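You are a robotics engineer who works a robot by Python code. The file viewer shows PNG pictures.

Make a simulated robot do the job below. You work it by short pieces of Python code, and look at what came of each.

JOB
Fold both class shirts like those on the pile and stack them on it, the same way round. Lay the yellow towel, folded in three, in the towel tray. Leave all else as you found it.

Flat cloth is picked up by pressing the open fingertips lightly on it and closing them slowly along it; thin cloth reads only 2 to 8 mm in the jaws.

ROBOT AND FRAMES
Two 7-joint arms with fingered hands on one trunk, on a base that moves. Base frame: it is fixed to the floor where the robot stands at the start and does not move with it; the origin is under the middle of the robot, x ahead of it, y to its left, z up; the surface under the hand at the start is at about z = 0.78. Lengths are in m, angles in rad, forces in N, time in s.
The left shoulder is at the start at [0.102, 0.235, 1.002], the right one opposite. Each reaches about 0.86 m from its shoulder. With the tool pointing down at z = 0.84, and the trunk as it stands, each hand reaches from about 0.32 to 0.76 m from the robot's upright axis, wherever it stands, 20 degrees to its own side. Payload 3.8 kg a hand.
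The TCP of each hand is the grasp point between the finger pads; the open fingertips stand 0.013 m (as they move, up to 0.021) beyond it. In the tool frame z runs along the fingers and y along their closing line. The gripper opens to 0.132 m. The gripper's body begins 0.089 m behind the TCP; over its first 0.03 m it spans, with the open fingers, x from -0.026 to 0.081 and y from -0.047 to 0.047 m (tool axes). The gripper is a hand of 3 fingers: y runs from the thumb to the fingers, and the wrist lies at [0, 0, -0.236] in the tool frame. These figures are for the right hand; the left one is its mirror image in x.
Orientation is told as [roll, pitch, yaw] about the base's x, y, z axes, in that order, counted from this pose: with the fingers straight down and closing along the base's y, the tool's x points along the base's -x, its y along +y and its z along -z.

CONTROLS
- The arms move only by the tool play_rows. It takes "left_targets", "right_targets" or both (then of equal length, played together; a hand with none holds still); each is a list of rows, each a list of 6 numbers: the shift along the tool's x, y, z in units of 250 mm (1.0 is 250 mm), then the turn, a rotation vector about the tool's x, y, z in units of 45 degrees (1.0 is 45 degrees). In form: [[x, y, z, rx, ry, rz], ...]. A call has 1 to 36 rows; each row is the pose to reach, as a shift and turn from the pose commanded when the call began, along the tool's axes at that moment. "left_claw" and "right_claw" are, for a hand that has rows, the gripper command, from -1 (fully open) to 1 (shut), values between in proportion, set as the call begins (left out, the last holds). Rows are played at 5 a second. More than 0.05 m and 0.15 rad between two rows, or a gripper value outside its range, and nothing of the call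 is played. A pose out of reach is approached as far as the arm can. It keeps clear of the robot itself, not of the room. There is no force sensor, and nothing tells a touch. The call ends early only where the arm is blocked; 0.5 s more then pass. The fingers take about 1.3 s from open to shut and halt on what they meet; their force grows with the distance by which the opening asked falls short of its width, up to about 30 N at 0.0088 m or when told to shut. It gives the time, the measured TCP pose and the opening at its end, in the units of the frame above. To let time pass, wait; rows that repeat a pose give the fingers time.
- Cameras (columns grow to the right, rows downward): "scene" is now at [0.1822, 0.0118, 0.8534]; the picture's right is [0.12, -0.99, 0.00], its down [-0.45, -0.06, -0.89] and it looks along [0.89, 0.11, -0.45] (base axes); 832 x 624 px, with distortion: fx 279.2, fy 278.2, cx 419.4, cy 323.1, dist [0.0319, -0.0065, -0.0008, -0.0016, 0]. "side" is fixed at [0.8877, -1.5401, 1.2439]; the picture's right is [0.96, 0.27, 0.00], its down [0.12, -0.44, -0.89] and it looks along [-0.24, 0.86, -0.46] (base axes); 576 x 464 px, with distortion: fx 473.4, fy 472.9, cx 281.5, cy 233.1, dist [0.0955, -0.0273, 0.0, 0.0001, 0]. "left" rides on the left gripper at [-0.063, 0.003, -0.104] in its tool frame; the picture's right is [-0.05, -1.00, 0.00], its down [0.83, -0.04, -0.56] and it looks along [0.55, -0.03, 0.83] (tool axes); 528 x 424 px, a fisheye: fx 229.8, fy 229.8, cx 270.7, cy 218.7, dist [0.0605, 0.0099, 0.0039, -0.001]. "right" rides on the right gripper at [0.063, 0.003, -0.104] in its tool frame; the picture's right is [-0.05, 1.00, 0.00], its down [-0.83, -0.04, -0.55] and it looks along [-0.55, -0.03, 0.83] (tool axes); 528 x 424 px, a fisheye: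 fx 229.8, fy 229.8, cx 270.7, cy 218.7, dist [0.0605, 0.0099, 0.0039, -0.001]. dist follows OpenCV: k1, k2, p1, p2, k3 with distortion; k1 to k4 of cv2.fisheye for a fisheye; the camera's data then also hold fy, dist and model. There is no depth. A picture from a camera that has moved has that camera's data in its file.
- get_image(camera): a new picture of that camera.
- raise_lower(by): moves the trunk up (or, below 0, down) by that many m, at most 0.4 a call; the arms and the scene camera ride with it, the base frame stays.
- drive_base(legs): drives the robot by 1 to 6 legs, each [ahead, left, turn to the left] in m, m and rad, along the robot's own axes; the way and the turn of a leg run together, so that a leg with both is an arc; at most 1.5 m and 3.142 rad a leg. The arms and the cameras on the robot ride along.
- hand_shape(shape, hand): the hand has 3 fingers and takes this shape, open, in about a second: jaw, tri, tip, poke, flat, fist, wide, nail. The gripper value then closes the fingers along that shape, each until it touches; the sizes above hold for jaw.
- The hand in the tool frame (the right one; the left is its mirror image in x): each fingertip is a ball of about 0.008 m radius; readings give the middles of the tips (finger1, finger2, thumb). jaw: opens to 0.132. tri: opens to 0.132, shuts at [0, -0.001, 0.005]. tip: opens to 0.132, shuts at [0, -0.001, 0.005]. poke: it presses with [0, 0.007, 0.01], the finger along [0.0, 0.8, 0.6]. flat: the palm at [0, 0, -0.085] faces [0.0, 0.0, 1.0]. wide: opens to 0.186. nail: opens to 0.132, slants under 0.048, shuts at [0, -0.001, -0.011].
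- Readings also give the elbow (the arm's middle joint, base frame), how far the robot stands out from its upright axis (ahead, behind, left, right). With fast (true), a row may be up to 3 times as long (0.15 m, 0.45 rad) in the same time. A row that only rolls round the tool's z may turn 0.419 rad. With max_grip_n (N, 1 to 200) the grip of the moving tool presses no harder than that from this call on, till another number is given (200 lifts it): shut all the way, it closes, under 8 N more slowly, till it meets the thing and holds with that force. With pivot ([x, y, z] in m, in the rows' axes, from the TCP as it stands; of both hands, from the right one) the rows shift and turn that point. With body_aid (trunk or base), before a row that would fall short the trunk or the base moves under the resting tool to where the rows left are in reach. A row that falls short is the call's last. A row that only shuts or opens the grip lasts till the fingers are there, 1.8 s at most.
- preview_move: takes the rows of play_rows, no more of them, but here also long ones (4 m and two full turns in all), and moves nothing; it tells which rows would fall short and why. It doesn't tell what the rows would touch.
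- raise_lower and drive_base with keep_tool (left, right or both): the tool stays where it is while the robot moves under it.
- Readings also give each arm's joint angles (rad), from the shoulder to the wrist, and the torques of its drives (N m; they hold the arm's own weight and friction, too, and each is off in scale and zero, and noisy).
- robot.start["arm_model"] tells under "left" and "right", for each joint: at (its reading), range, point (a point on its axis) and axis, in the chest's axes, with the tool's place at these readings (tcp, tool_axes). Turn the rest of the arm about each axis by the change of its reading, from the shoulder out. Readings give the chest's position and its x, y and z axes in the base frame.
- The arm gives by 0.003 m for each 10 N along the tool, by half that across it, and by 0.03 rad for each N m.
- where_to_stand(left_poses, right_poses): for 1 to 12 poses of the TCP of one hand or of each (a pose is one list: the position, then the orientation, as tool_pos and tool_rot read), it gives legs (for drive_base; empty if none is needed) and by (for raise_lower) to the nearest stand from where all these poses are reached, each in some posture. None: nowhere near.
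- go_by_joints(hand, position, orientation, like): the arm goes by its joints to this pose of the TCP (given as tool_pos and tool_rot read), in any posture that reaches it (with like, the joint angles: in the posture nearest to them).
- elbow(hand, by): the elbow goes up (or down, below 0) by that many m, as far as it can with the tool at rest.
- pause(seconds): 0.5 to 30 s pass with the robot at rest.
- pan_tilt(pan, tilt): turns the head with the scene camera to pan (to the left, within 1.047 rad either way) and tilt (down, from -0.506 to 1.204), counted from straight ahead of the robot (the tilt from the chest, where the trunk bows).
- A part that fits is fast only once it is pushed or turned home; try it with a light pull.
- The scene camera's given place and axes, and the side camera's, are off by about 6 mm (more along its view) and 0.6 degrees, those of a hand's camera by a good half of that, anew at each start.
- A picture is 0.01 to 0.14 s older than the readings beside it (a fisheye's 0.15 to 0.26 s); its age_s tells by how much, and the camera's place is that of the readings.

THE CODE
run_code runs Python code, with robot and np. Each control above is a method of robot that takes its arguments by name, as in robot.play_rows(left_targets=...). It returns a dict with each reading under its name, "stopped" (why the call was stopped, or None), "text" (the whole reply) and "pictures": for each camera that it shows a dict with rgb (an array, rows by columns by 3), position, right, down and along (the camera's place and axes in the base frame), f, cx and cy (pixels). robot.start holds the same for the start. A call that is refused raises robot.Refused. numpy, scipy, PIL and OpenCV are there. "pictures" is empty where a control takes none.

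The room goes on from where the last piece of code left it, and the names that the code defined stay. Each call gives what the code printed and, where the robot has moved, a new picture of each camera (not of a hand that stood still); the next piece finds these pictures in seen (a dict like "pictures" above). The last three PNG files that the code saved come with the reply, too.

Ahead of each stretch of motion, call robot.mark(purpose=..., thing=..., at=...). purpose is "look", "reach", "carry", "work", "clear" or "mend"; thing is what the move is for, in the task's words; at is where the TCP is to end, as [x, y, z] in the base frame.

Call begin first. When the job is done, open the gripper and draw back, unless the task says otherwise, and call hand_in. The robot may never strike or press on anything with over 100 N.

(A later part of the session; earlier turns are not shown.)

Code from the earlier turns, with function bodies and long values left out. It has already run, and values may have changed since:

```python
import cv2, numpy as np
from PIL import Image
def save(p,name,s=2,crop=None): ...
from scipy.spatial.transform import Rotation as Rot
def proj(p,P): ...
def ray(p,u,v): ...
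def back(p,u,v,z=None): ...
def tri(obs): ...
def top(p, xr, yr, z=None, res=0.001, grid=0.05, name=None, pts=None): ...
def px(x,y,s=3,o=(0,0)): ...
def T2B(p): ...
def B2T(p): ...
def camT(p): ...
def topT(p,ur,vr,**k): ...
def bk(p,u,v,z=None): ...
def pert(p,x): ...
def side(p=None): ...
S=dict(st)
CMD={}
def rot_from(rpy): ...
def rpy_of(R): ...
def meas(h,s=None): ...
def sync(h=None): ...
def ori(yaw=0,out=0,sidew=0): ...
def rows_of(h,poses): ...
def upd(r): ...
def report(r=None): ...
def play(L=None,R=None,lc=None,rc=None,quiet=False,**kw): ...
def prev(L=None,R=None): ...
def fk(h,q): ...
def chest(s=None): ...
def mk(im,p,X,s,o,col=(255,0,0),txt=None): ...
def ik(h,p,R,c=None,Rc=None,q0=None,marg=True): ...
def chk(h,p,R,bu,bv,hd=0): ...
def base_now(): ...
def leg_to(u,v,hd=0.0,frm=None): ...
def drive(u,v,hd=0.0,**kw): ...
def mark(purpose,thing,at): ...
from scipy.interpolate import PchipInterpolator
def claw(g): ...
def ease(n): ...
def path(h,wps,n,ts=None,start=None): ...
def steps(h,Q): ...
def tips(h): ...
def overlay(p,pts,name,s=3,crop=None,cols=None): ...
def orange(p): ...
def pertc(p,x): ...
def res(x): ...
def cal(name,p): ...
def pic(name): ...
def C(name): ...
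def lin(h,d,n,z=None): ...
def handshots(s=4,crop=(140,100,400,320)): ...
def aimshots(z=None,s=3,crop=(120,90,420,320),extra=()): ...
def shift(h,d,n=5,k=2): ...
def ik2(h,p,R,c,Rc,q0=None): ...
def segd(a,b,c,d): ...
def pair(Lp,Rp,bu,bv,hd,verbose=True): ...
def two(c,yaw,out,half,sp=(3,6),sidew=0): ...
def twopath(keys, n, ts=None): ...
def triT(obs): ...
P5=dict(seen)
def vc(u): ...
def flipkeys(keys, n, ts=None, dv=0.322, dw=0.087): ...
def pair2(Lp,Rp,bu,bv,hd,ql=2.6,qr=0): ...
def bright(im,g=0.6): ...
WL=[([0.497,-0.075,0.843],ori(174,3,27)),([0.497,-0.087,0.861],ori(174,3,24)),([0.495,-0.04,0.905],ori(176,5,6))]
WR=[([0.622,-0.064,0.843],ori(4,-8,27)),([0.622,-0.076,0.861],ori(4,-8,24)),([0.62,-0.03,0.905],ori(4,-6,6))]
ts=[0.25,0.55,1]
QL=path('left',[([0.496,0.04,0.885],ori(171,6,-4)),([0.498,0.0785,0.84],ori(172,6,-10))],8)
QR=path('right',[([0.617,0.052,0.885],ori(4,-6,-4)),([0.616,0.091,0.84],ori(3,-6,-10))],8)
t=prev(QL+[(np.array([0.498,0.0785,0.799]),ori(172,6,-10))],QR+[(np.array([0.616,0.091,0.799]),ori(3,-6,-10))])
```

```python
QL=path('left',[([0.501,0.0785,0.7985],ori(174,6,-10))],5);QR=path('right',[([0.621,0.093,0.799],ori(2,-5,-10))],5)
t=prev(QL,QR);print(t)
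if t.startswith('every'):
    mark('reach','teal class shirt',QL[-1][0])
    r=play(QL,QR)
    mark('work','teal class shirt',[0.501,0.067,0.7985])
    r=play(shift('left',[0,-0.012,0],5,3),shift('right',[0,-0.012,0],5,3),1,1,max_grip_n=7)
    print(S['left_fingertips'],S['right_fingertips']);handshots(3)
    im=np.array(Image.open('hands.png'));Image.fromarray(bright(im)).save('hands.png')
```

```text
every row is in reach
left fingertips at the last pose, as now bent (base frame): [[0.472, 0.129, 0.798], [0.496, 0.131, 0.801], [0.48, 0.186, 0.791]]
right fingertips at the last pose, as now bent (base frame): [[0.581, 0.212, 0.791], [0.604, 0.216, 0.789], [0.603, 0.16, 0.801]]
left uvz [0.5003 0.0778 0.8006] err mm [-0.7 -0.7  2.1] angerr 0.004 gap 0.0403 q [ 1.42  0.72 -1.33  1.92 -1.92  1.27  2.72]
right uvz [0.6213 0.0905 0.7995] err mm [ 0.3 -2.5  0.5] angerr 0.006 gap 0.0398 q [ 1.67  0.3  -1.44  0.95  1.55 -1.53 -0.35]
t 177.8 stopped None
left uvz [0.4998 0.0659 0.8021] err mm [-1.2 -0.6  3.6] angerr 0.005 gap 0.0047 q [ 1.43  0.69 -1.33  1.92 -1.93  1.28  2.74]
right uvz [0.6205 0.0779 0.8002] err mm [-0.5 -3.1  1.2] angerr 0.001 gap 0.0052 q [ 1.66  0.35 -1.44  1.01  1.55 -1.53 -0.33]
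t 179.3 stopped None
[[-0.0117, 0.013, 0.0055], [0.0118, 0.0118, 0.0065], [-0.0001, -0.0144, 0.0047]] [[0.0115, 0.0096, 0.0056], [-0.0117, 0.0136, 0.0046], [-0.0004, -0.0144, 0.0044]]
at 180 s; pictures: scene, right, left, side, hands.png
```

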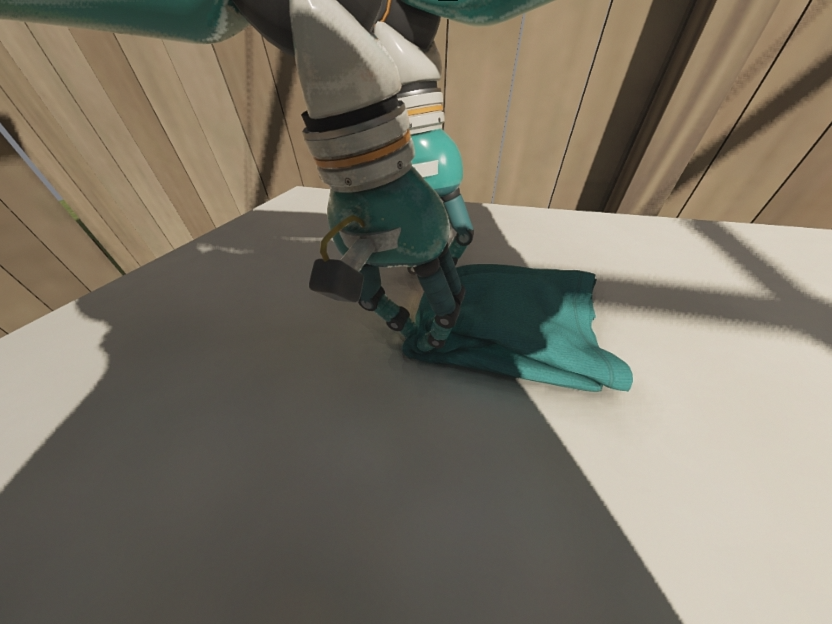

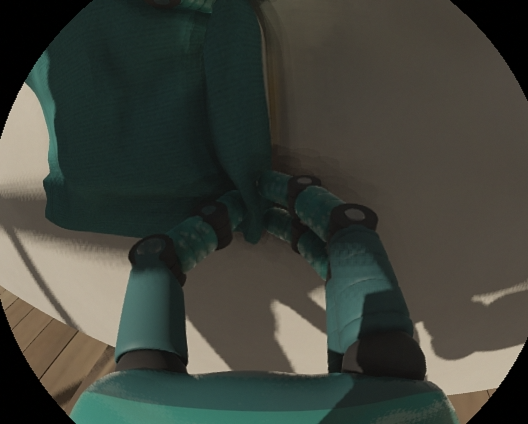

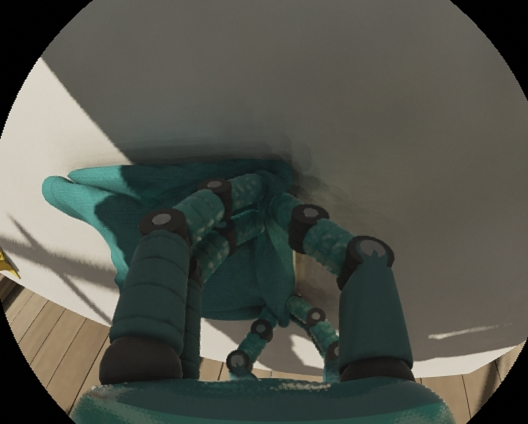

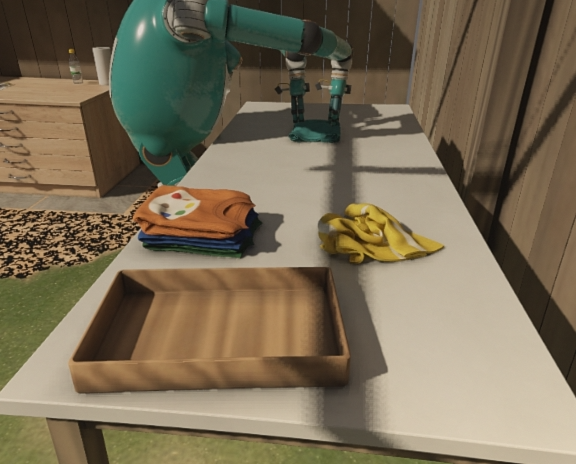

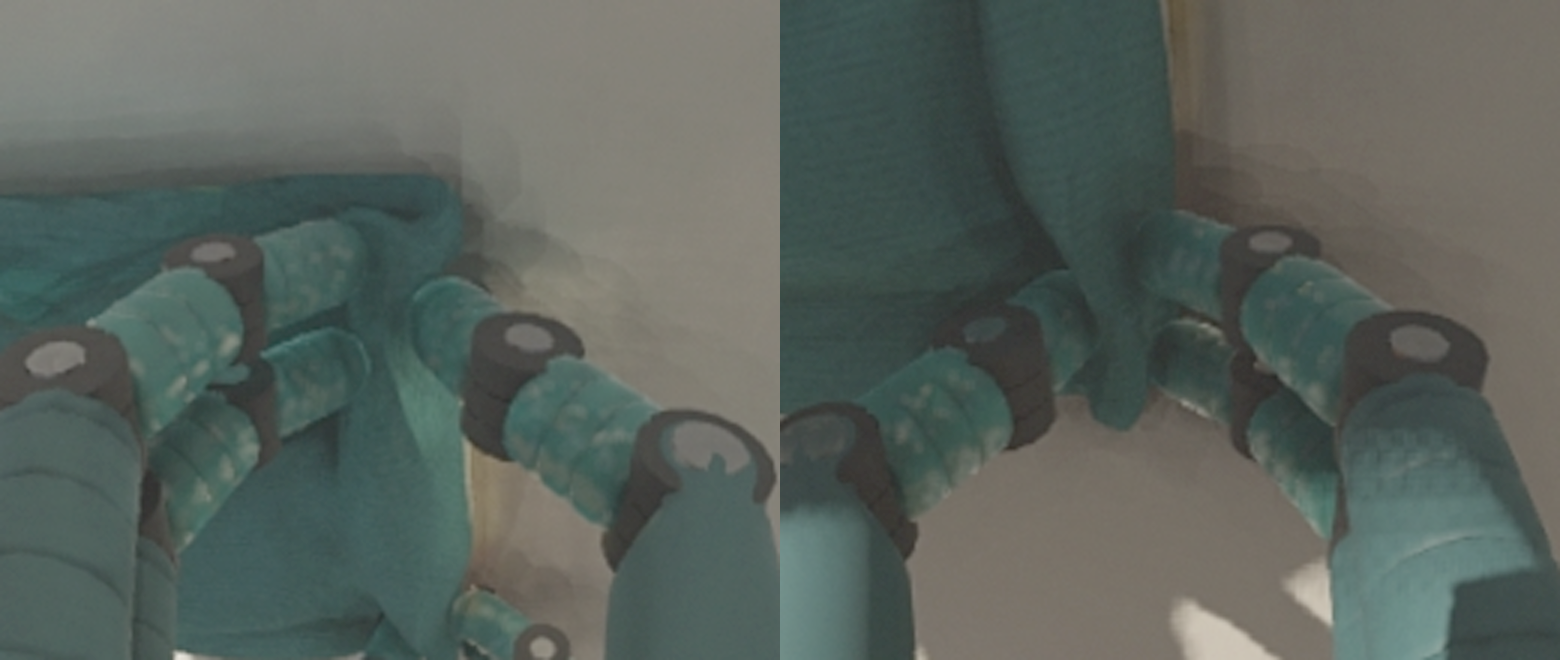

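```python
def two2(k):
    c,psi,t,half,yl,yr,sl,sr=np.array(k[:3]),*k[3:]
    Z=Rot.from_euler('z',np.radians(psi)).as_matrix();e=Z@np.array([1.,0,0])
    return (c-half*e,Z@ori(yl,sl,t)),(c+half*e,Z@ori(yr,-sr,t))
def twopath2(keys,n,ts=None):
    K=np.array(keys,float)
    if ts is None:
        d=np.maximum(np.linalg.norm(np.diff(K[:,:3],axis=0),axis=1),0.25*np.radians(np.abs(np.diff(K[:,3:5],axis=0))).max(1))+1e-4;ts=np.cumsum(d)/d.sum()
    ts=np.r_[0,ts];ts[-1]=1
    P=[two2(k) for k in PchipInterpolator(ts,K)(np.clip(ease(n),0,1))]
    return [p[0] for p in P],[p[1] for p in P]
keys=[[0.561,0.0738,0.7988,6.9,-10,0.0604,167,-4.9,6,5],[0.561,0.064,0.87,5,-10,0.0615,168,-4,6,5],[0.563,0.035,0.96,2,-5,0.062,168,-2,6,5],[0.567,0.03,1.03,-10,2,0.062,172,0,5,5],[0.577,0.06,1.08,-48,14,0.062,180,0,5,6],[0.585,0.088,1.105,-75,25,0.062,180,0,5,6]]
QL,QR=twopath2(keys,27)
print(steps('left',QL),steps('right',QR));t=prev(QL,QR);print(t)
if t.startswith('every'):
    mark('carry','teal class shirt',QL[-1][0])
    r=play(QL,QR,1,1,max_grip_n=20)
    save(bright(pic('side')['rgb']),'a.png',6,(260,0,400,140))
```

```text
(np.float64(0.0279), 0.092) (np.float64(0.0286), 0.107)
every row is in reach
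left fingertips at the last pose, as now bent (base frame): [[0.527, 0.245, 1.096], [0.537, 0.223, 1.098], [0.547, 0.241, 1.106]]
right fingertips at the last pose, as now bent (base frame): [[0.59, 0.136, 1.103], [0.601, 0.115, 1.102], [0.578, 0.118, 1.095]]
left uvz [0.5681 0.1472 1.1051] err mm [-0.8 -0.7  0.1] angerr 0.003 gap 0.0 q [ 1.94  0.95 -1.08  1.95 -1.65  1.61  1.42]
right uvz [0.6017 0.0247 1.1055] err mm [ 0.6 -3.4  0.5] angerr 0.003 gap 0.0001 q [ 2.02  1.01 -1.2   1.97  1.54 -1.51  1.42]
t 186.2 stopped None
at 187 s; pictures: scene, right, left, side, a.png
```

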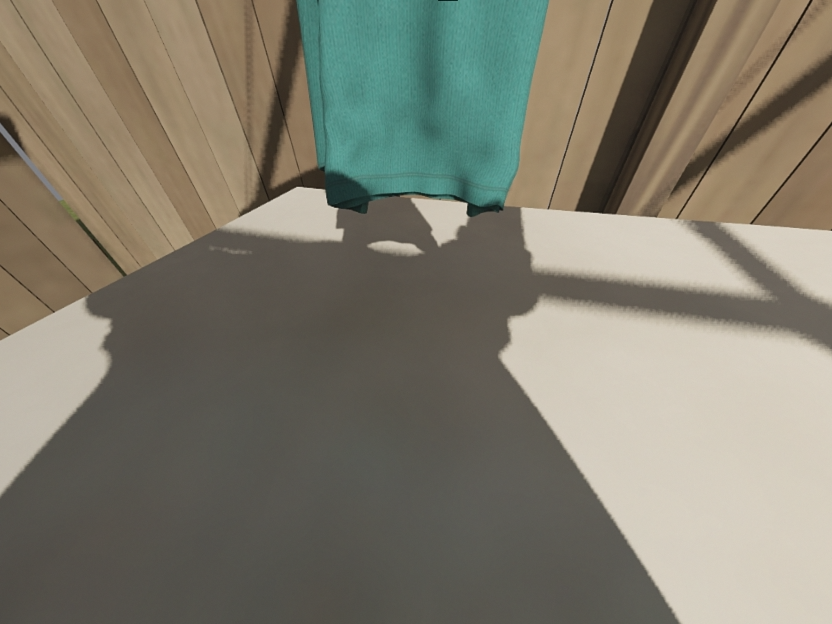

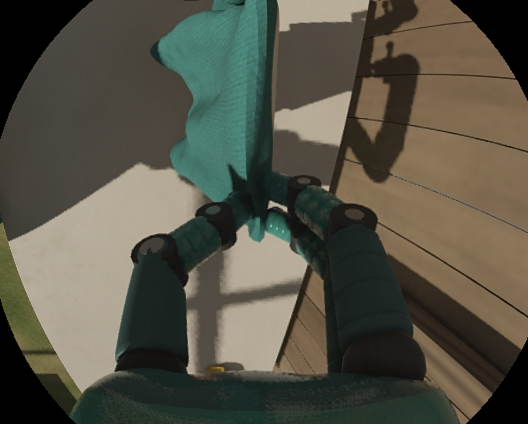

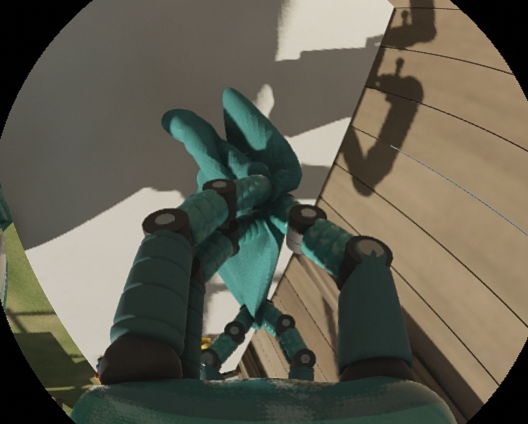

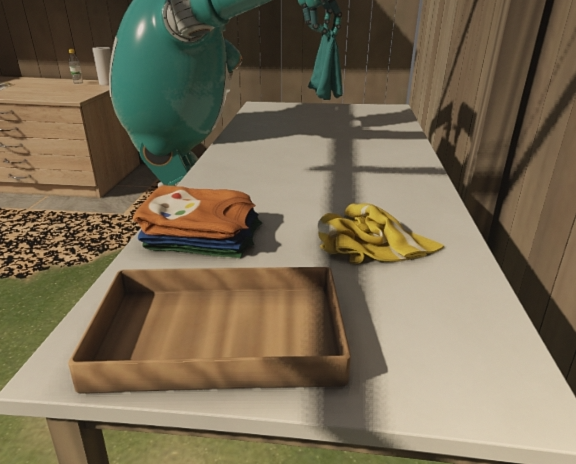

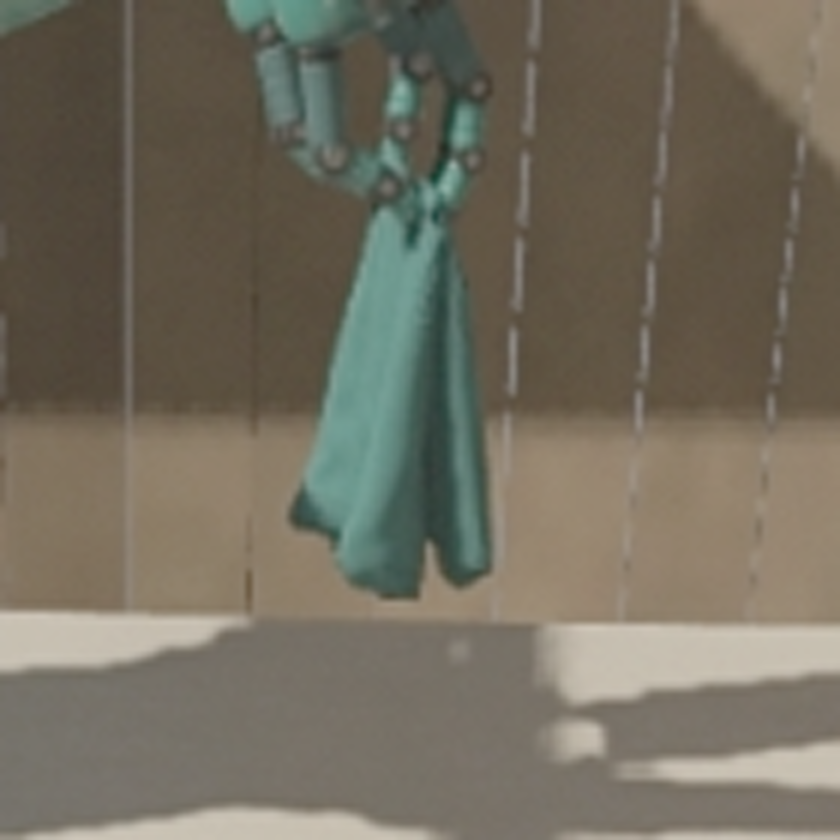

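```python
print('hem corners',triT([(C('scene'),329,205),(C('side'),*px(292,520,6,(260,0)))]),triT([(C('scene'),503,208),(C('side'),*px(375,595,6,(260,0)))]))
mark('carry','teal class shirt',[0.307,-0.75,1.105])
drive(-0.18,-0.822,np.radians(2))
print(CMD['left'][0],CMD['right'][0])
save(bright(pic('side')['rgb'],0.8),'b.png',5,(90,20,300,270))
```

```text
hem corners (array([0.5217, 0.1507, 0.9116]), [[-0.2, -1.0], [-0.1, 0.2]]) (array([0.5797, 0.0057, 0.9   ]), [[0.0, 1.3], [0.1, -0.3]])
base [-0.1926 -0.8097  0.0096] stopped None
[ 0.29873288 -0.74125814  1.1071    ] [ 0.29865099 -0.86556137  1.1063    ]
at 195 s; pictures: scene, right, left, side, b.png
```

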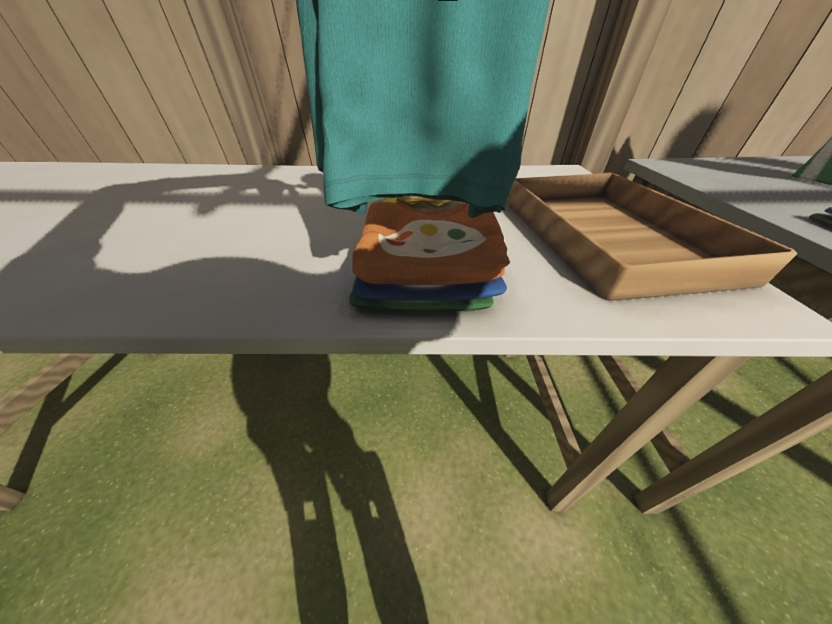

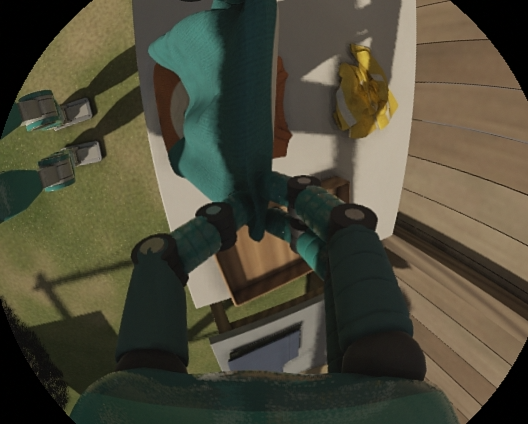

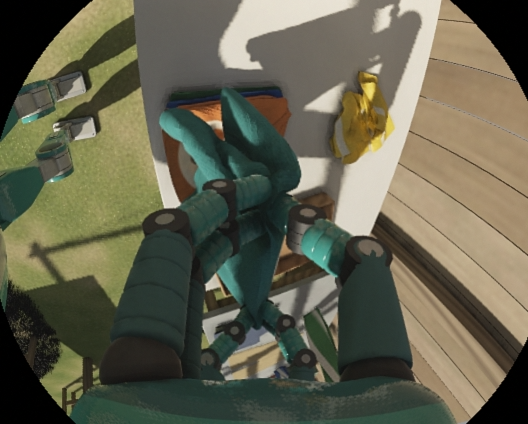

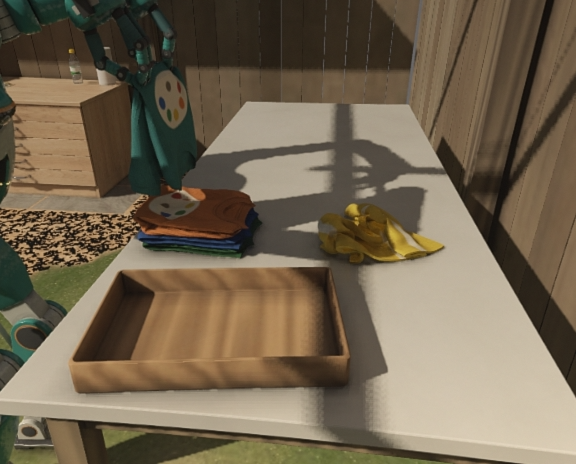

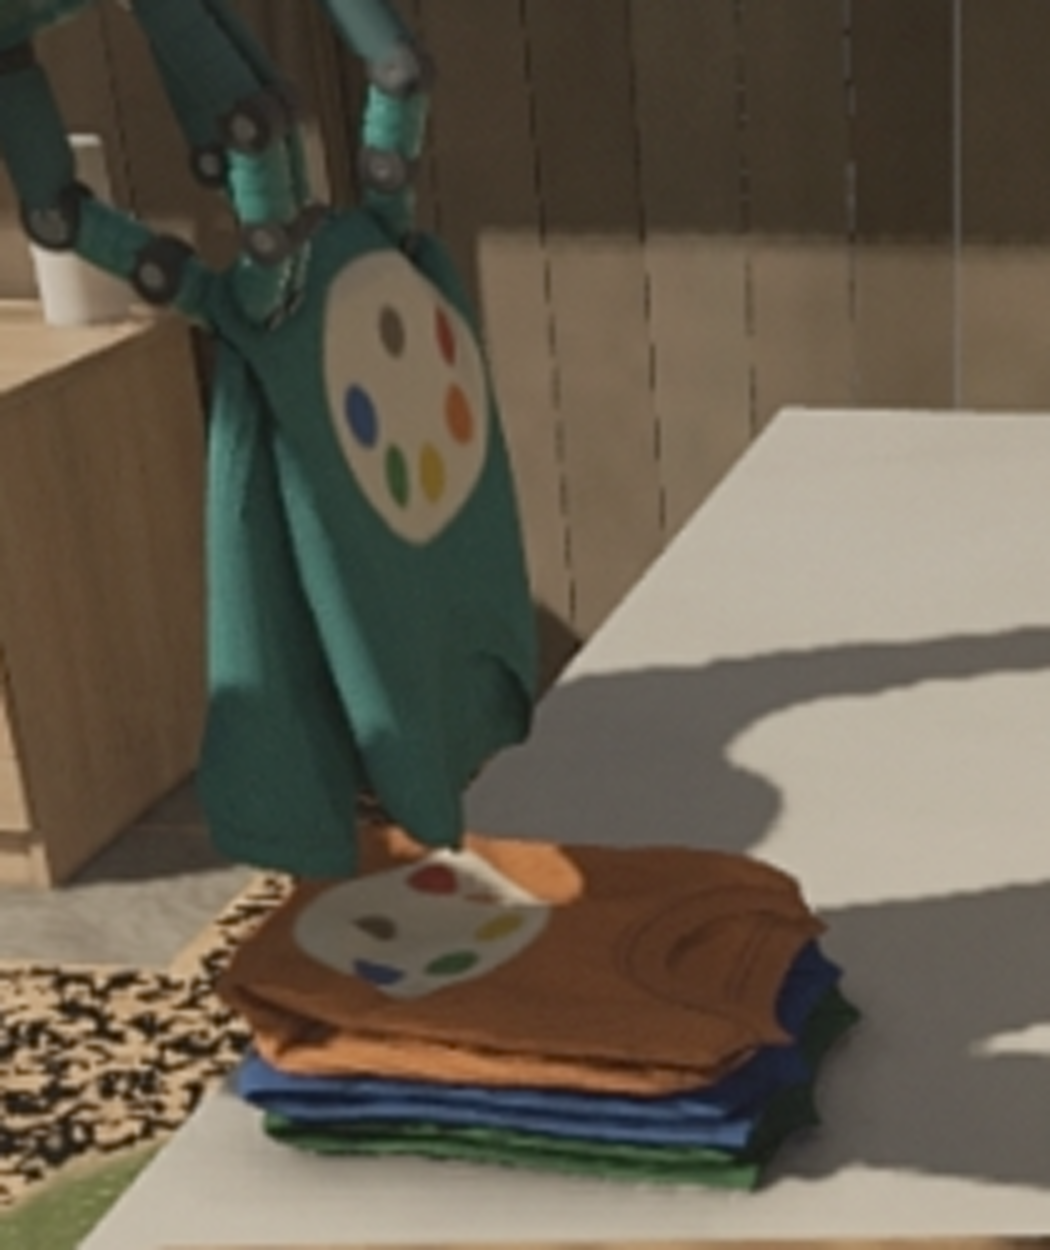

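```python
sc=C('scene');sc5=cal('scene',P5['scene'])
print('now  blue',bk(sc,353,292,0.805).round(3),bk(sc,507,288,0.805).round(3),'green',bk(sc,350,301,0.79).round(3),bk(sc,493,303,0.79).round(3))
print('then blue',bk(sc5,331,292,0.805).round(3),bk(sc5,484,292,0.805).round(3),'green',bk(sc5,328,302,0.79).round(3),bk(sc5,472,305,0.79).round(3))
sd=C('side');rr=C('right');ll=C('left')
print('neck R',triT([(sd,*px(792,1042,5,(90,20))),(rr,291,134)]),'neck L',triT([(sd,*px(828,928,5,(90,20))),(rr,287,74)]))
print('shoulder R',triT([(sd,*px(708,1068,5,(90,20))),(rr,285,157)]))
a=topT(ll,(0.2,0.56),(-0.98,-0.64),res=0.0006,z=0.84,grid=0.02)
b=topT(rr,(0.2,0.56),(-0.98,-0.64),res=0.0006,z=0.84,grid=0.02)
Image.fromarray(bright(np.hstack([a,b]))).save('t1.png')
```

```text
now  blue [ 0.273 -0.723  0.805] [ 0.282 -0.905  0.805] green [ 0.275 -0.717  0.79 ] [ 0.272 -0.889  0.79 ]
then blue [ 0.275 -0.724  0.805] [ 0.279 -0.902  0.805] green [ 0.275 -0.717  0.79 ] [ 0.274 -0.89   0.79 ]
neck R (array([ 0.4737, -0.8637,  0.8314]), [[0.1, -0.1], [-0.1, 0.0]]) neck L (array([ 0.4697, -0.7544,  0.8308]), [[0.0, -0.0], [-0.1, 0.0]])
shoulder R (array([ 0.452 , -0.9045,  0.841 ]), [[1.3, -0.7], [-1.3, 0.6]])
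at 195 s; pictures: t1.png
```

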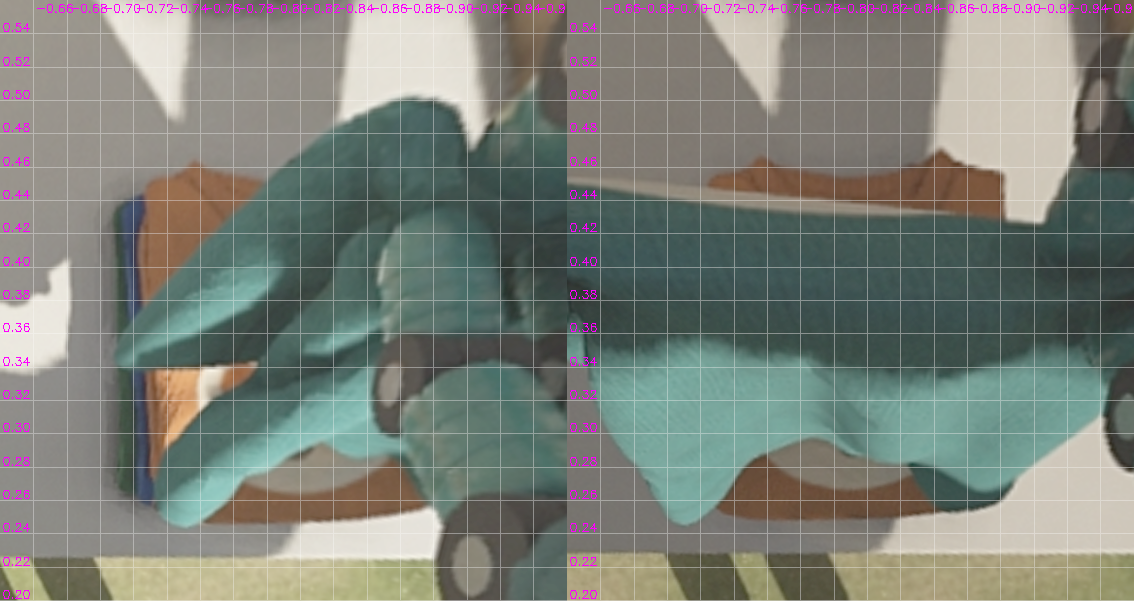

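```python
c0=(CMD['left'][0]+CMD['right'][0])/2
def K2(u,z,t,half=0.062): return [u,vc(u)-0.005,z,-87.7,t,half,180,0,5,6]
k0=[*c0,-90,25,0.062,180,0,5,6]
keysA=[k0,K2(0.44,1.095,27),K2(0.528,1.062,30),K2(0.515,1.034,30),K2(0.46,1.028,28),K2(0.40,1.016,28)]
QL,QR=twopath2(keysA,20,[0.27,0.5,0.63,0.81,1])
keysB=[keysA[-1],K2(0.34,0.985,31),K2(0.292,0.94,35),K2(0.268,0.9,39),K2(0.263,0.876,42)]
QL2,QR2=twopath2(keysB,12)
print(steps('left',QL));t=prev(QL+QL2,QR+QR2);print(t)
if t.startswith('every'):
    mark('carry','teal class shirt',QL2[-1][0])
    r=play(QL,QR)
    save(bright(pic('side')['rgb'],0.8),'b.png',6,(110,70,300,270))
    save(bright(pic('scene')['rgb'],0.8),'a.png',6,(335,110,525,300))
```

```text
(np.float64(0.033), 0.018)
every row is in reach
left fingertips at the last pose, as now bent (base frame): [[0.375, -0.694, 0.866], [0.379, -0.717, 0.867], [0.386, -0.703, 0.877]]
right fingertips at the last pose, as now bent (base frame): [[0.408, -0.814, 0.876], [0.415, -0.837, 0.875], [0.397, -0.829, 0.865]]
left uvz [ 0.3971 -0.7529  1.0155] err mm [-0.4 -0.6 -0.5] angerr 0.006 gap 0.0 q [ 1.79  0.81 -1.2   1.69 -1.92  1.43  1.3 ]
right uvz [ 0.4024 -0.8769  1.0177] err mm [-0.1 -0.6  1.7] angerr 0.001 gap 0.0001 q [ 1.83  0.93 -1.3   1.72  1.31 -1.29  1.2 ]
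t 200.3 stopped None
at 201 s; pictures: scene, right, left, side, b.png, a.png
```

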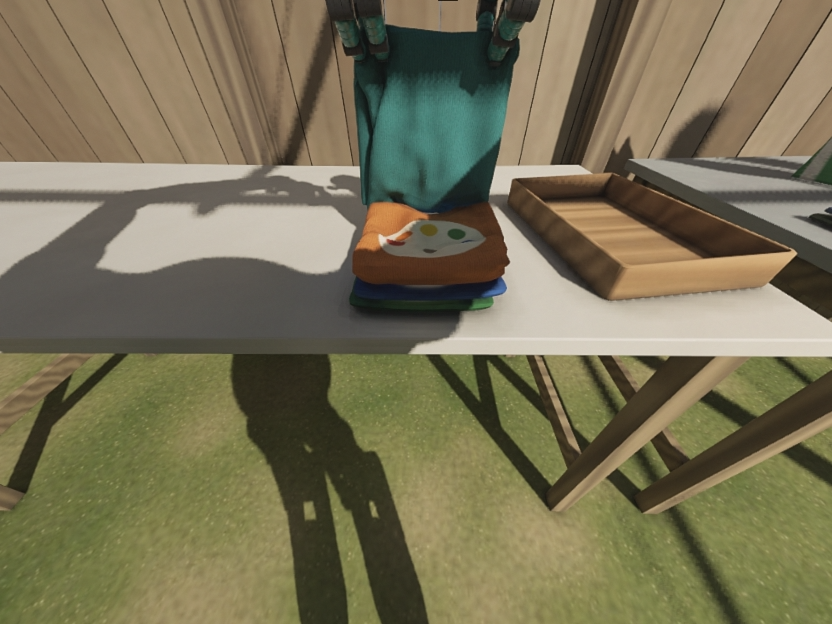

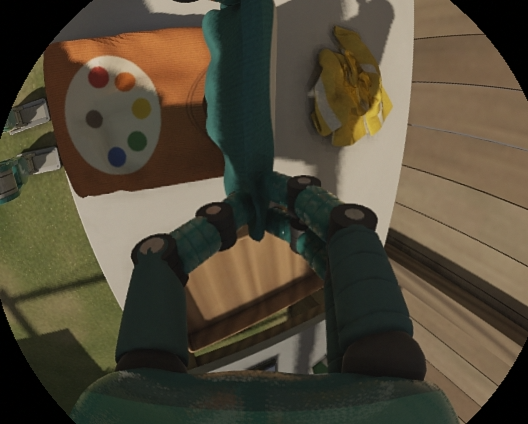

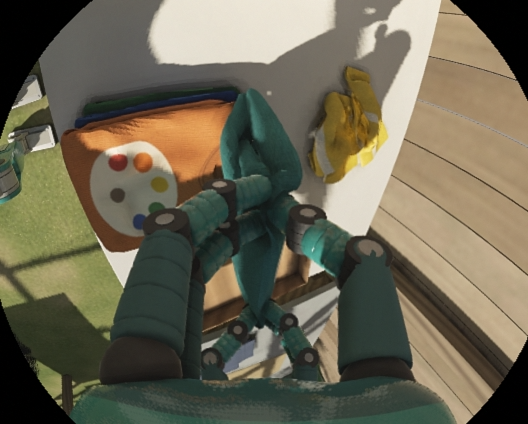

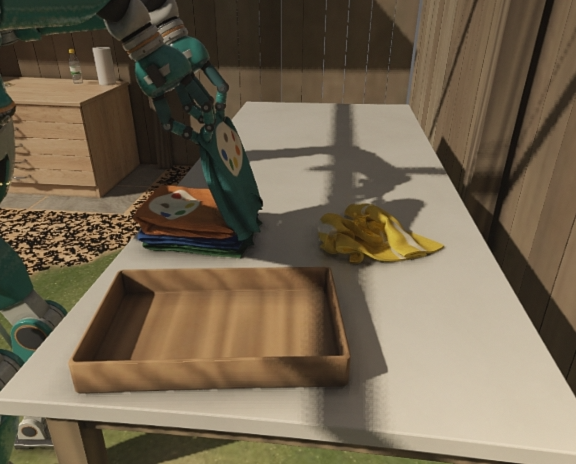

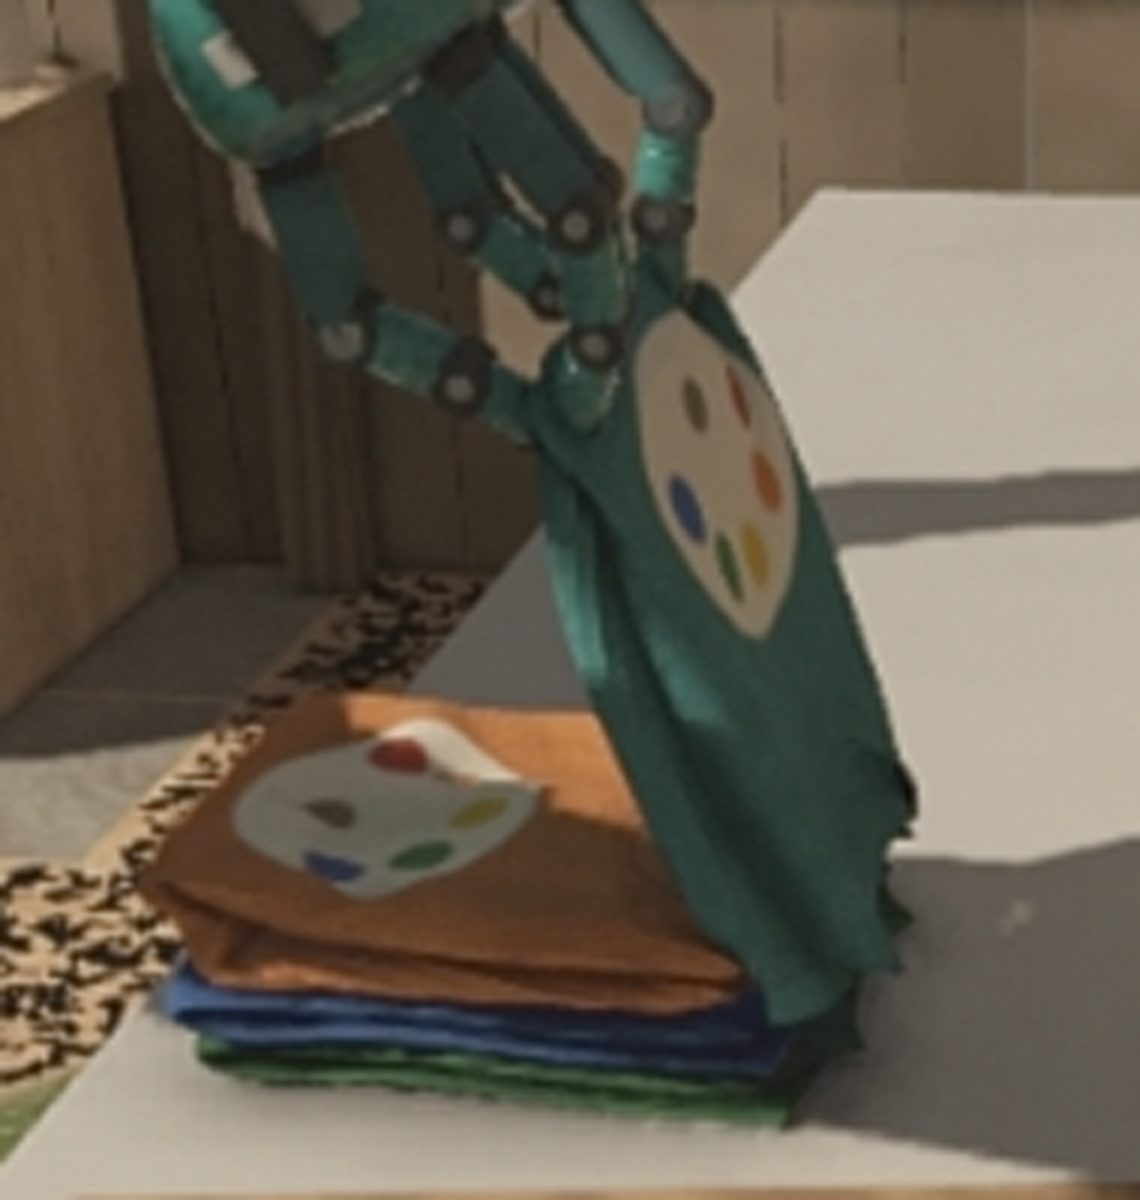

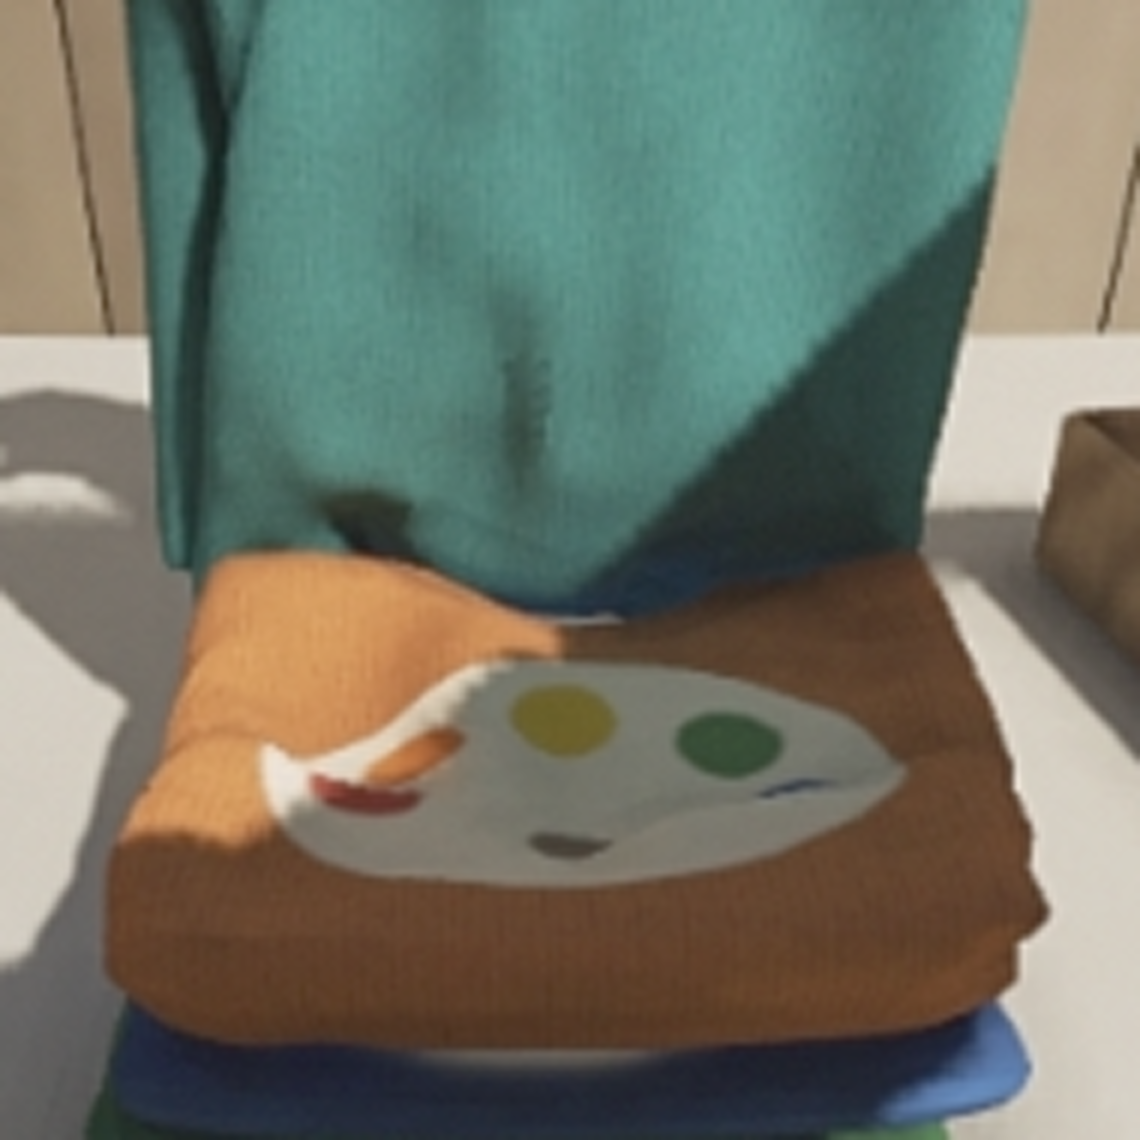

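```python
print(prev(QL2,QR2)[:200])
r=play(QL2,QR2)
print(meas('left'),meas('right'))
p=pic('side'); save(p,'side.png',2)
```

```text
every row is in reach
left fingertips at the last pose, as now bent (base frame): [[0.375, -0.694, 0.866], [0.379, -0.717, 0.867], [0.386, -0.703, 0.877]]
right fingertips at the last pose, as now ben
left uvz [ 0.2596 -0.756   0.8752] err mm [-1.   1.5 -0.8] angerr 0.003 gap 0.0 q [ 1.54  0.75 -1.51  2.27 -2.61  1.58  1.93]
right uvz [ 0.2684 -0.8813  0.8764] err mm [2.9 0.  0.4] angerr 0.002 gap 0.0001 q [ 1.52  0.92 -1.53  2.34  0.49 -1.43  1.85]
t 203.5 stopped None
(array([ 0.25956146, -0.75595271,  0.8752    ]), array([[-0.01620428, -0.74444606,  0.66748595],
       [-0.99775667, -0.03132812, -0.05916232],
       [ 0.06495424, -0.66694724, -0.74226837]])) (array([ 0.26842684, -0.88130782,  0.8764    ]), array([[-0.11077681,  0.74245681,  0.66067117],
       [ 0.99070706,  0.0297085 ,  0.1327288 ],
       [ 0.07891785,  0.66923486, -0.73884821]]))
at 204 s; pictures: scene, right, left, side, side.png
```

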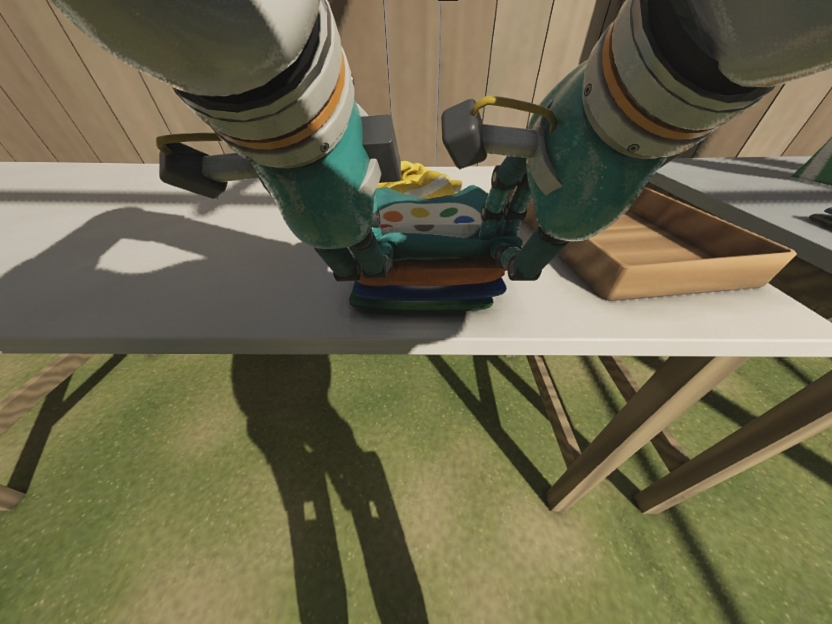

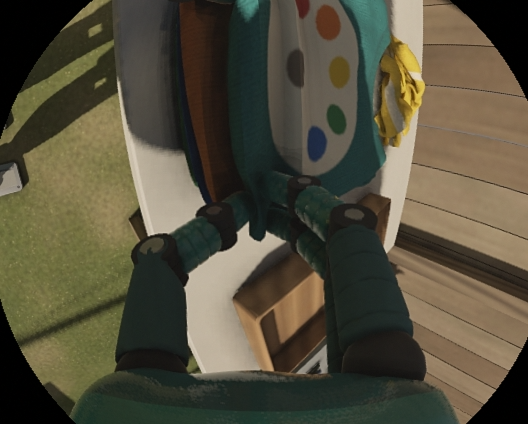

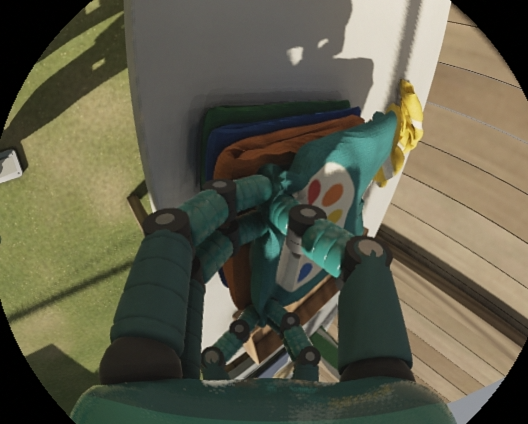

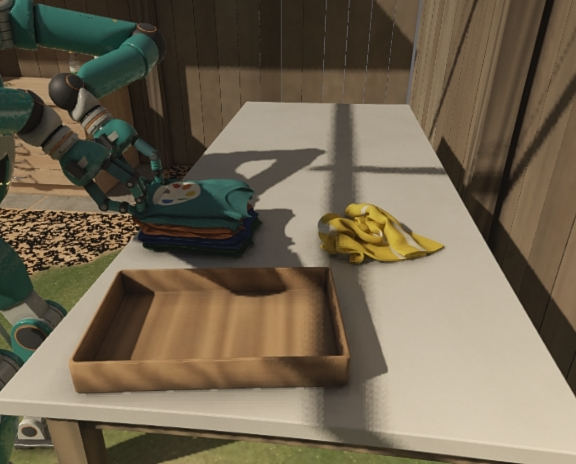

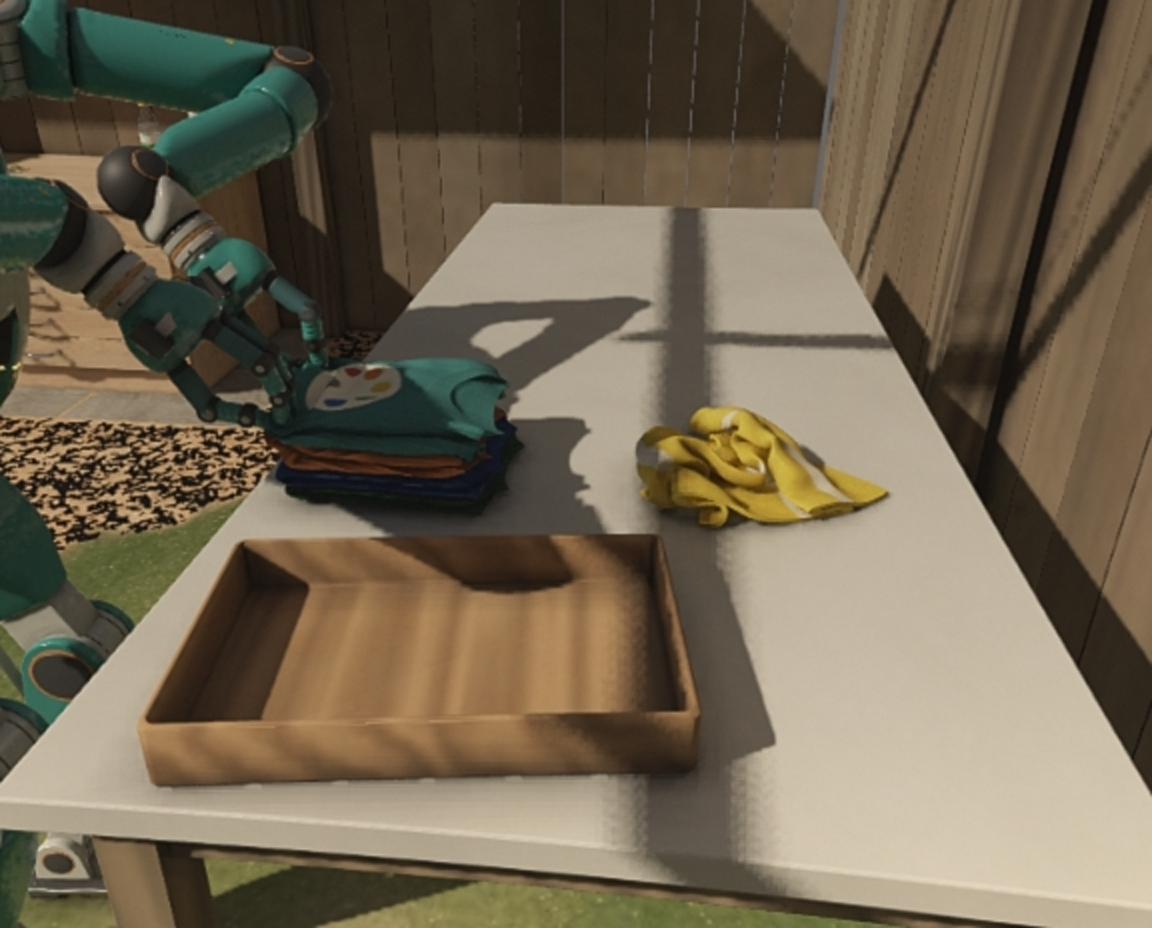

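```python
p=pic('side'); save(p,'side.png',6,(115,160,275,270))
keysC=[keysB[-1], K2(0.259,0.879,42), K2(0.240,0.886,35), K2(0.232,0.918,25,0.07), K2(0.27,0.99,12,0.11)]
QL3,QR3=twopath2(keysC,13,[0.18,0.42,0.65,1])
print(prev(QL3,QR3)[:200])
print(tips('left'),tips('right'))
```

```text
every row is in reach
left fingertips at the last pose, as now bent (base frame): [[0.368, -0.646, 0.983], [0.372, -0.67, 0.983], [0.383, -0.655, 0.987]]
right fingertips at the last pose, as now bent
[[ 0.25747242 -0.74456806  0.86635151]
 [ 0.25768384 -0.7690573   0.86741577]
 [ 0.26810443 -0.75644074  0.87753229]] [[ 0.27409982 -0.86832362  0.87595519]
 [ 0.27715185 -0.89228388  0.87437999]
 [ 0.26144264 -0.88145003  0.86458007]]
at 204 s; pictures: scene, side, side.png
```

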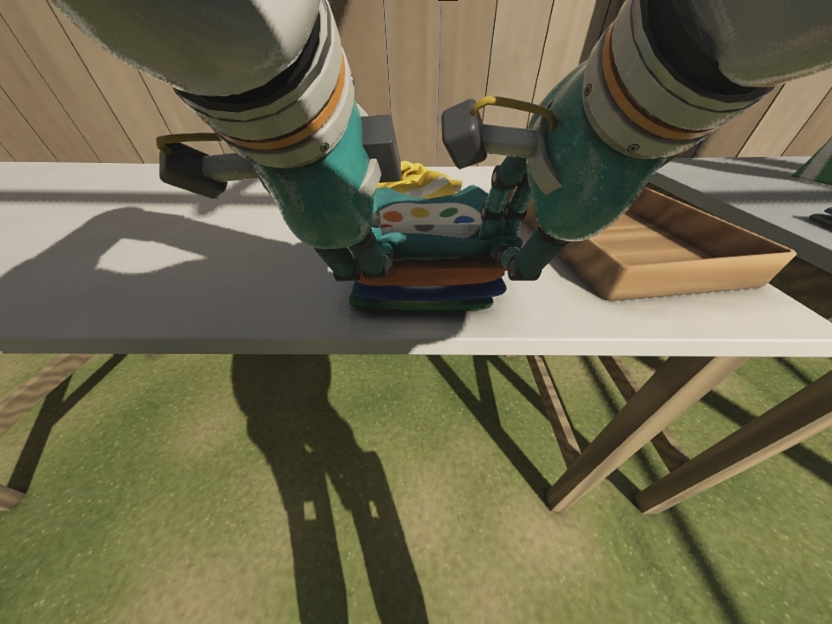

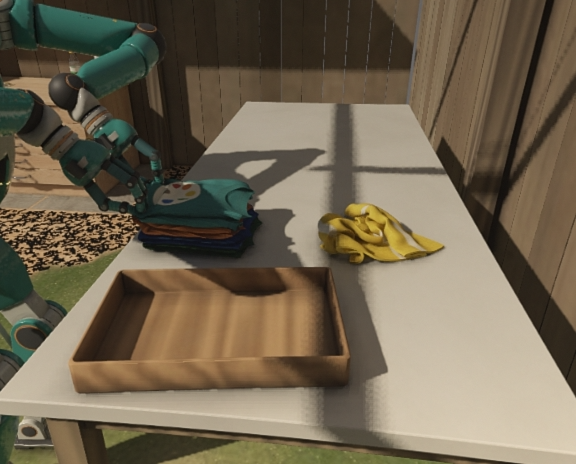

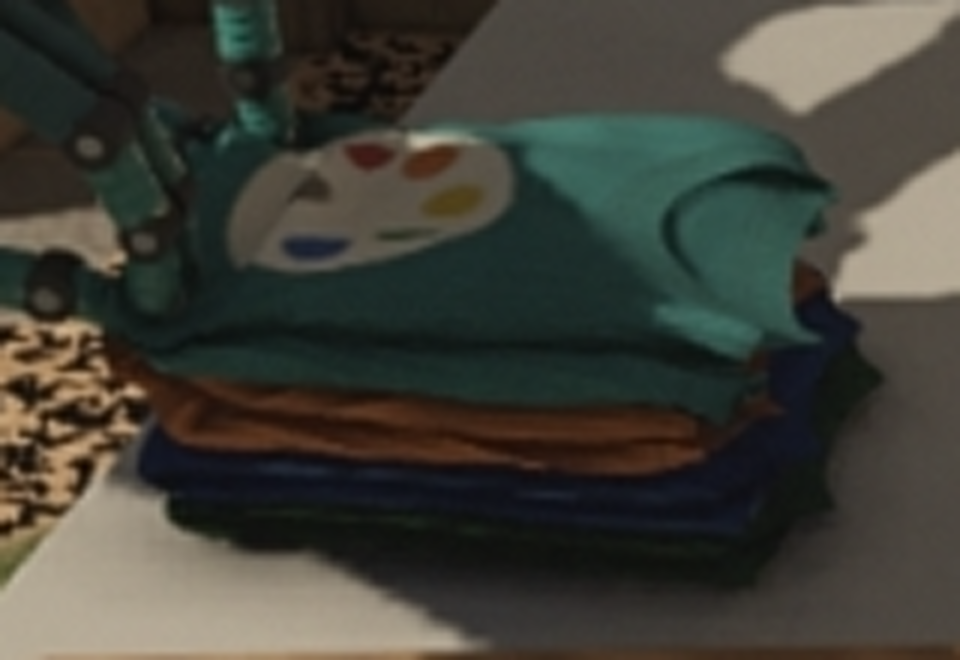

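```python
mark('clear','teal class shirt',[0.27,-0.814,0.99])
r=play(QL3,QR3,claw(0.032),claw(0.032))
meas('left');meas('right')
p=pic('side'); save(p,'side.png',6,(115,160,275,270))
p=pic('scene'); save(p,'sc.png',4,(300,140,560,340))
```

```text
left uvz [ 0.2681 -0.7088  0.9916] err mm [2.6 0.4 1.6] angerr 0.004 gap 0.0327 q [ 1.71  1.   -1.13  2.03 -1.64  1.53  1.43]
right uvz [ 0.2752 -0.9281  0.9911] err mm [0.8 0.9 1.1] angerr 0.007 gap 0.0327 q [ 1.79  1.15 -1.28  2.06  1.58 -1.38  1.28]
t 207.5 stopped None
at 208 s; pictures: scene, right, left, side, side.png, sc.png
```

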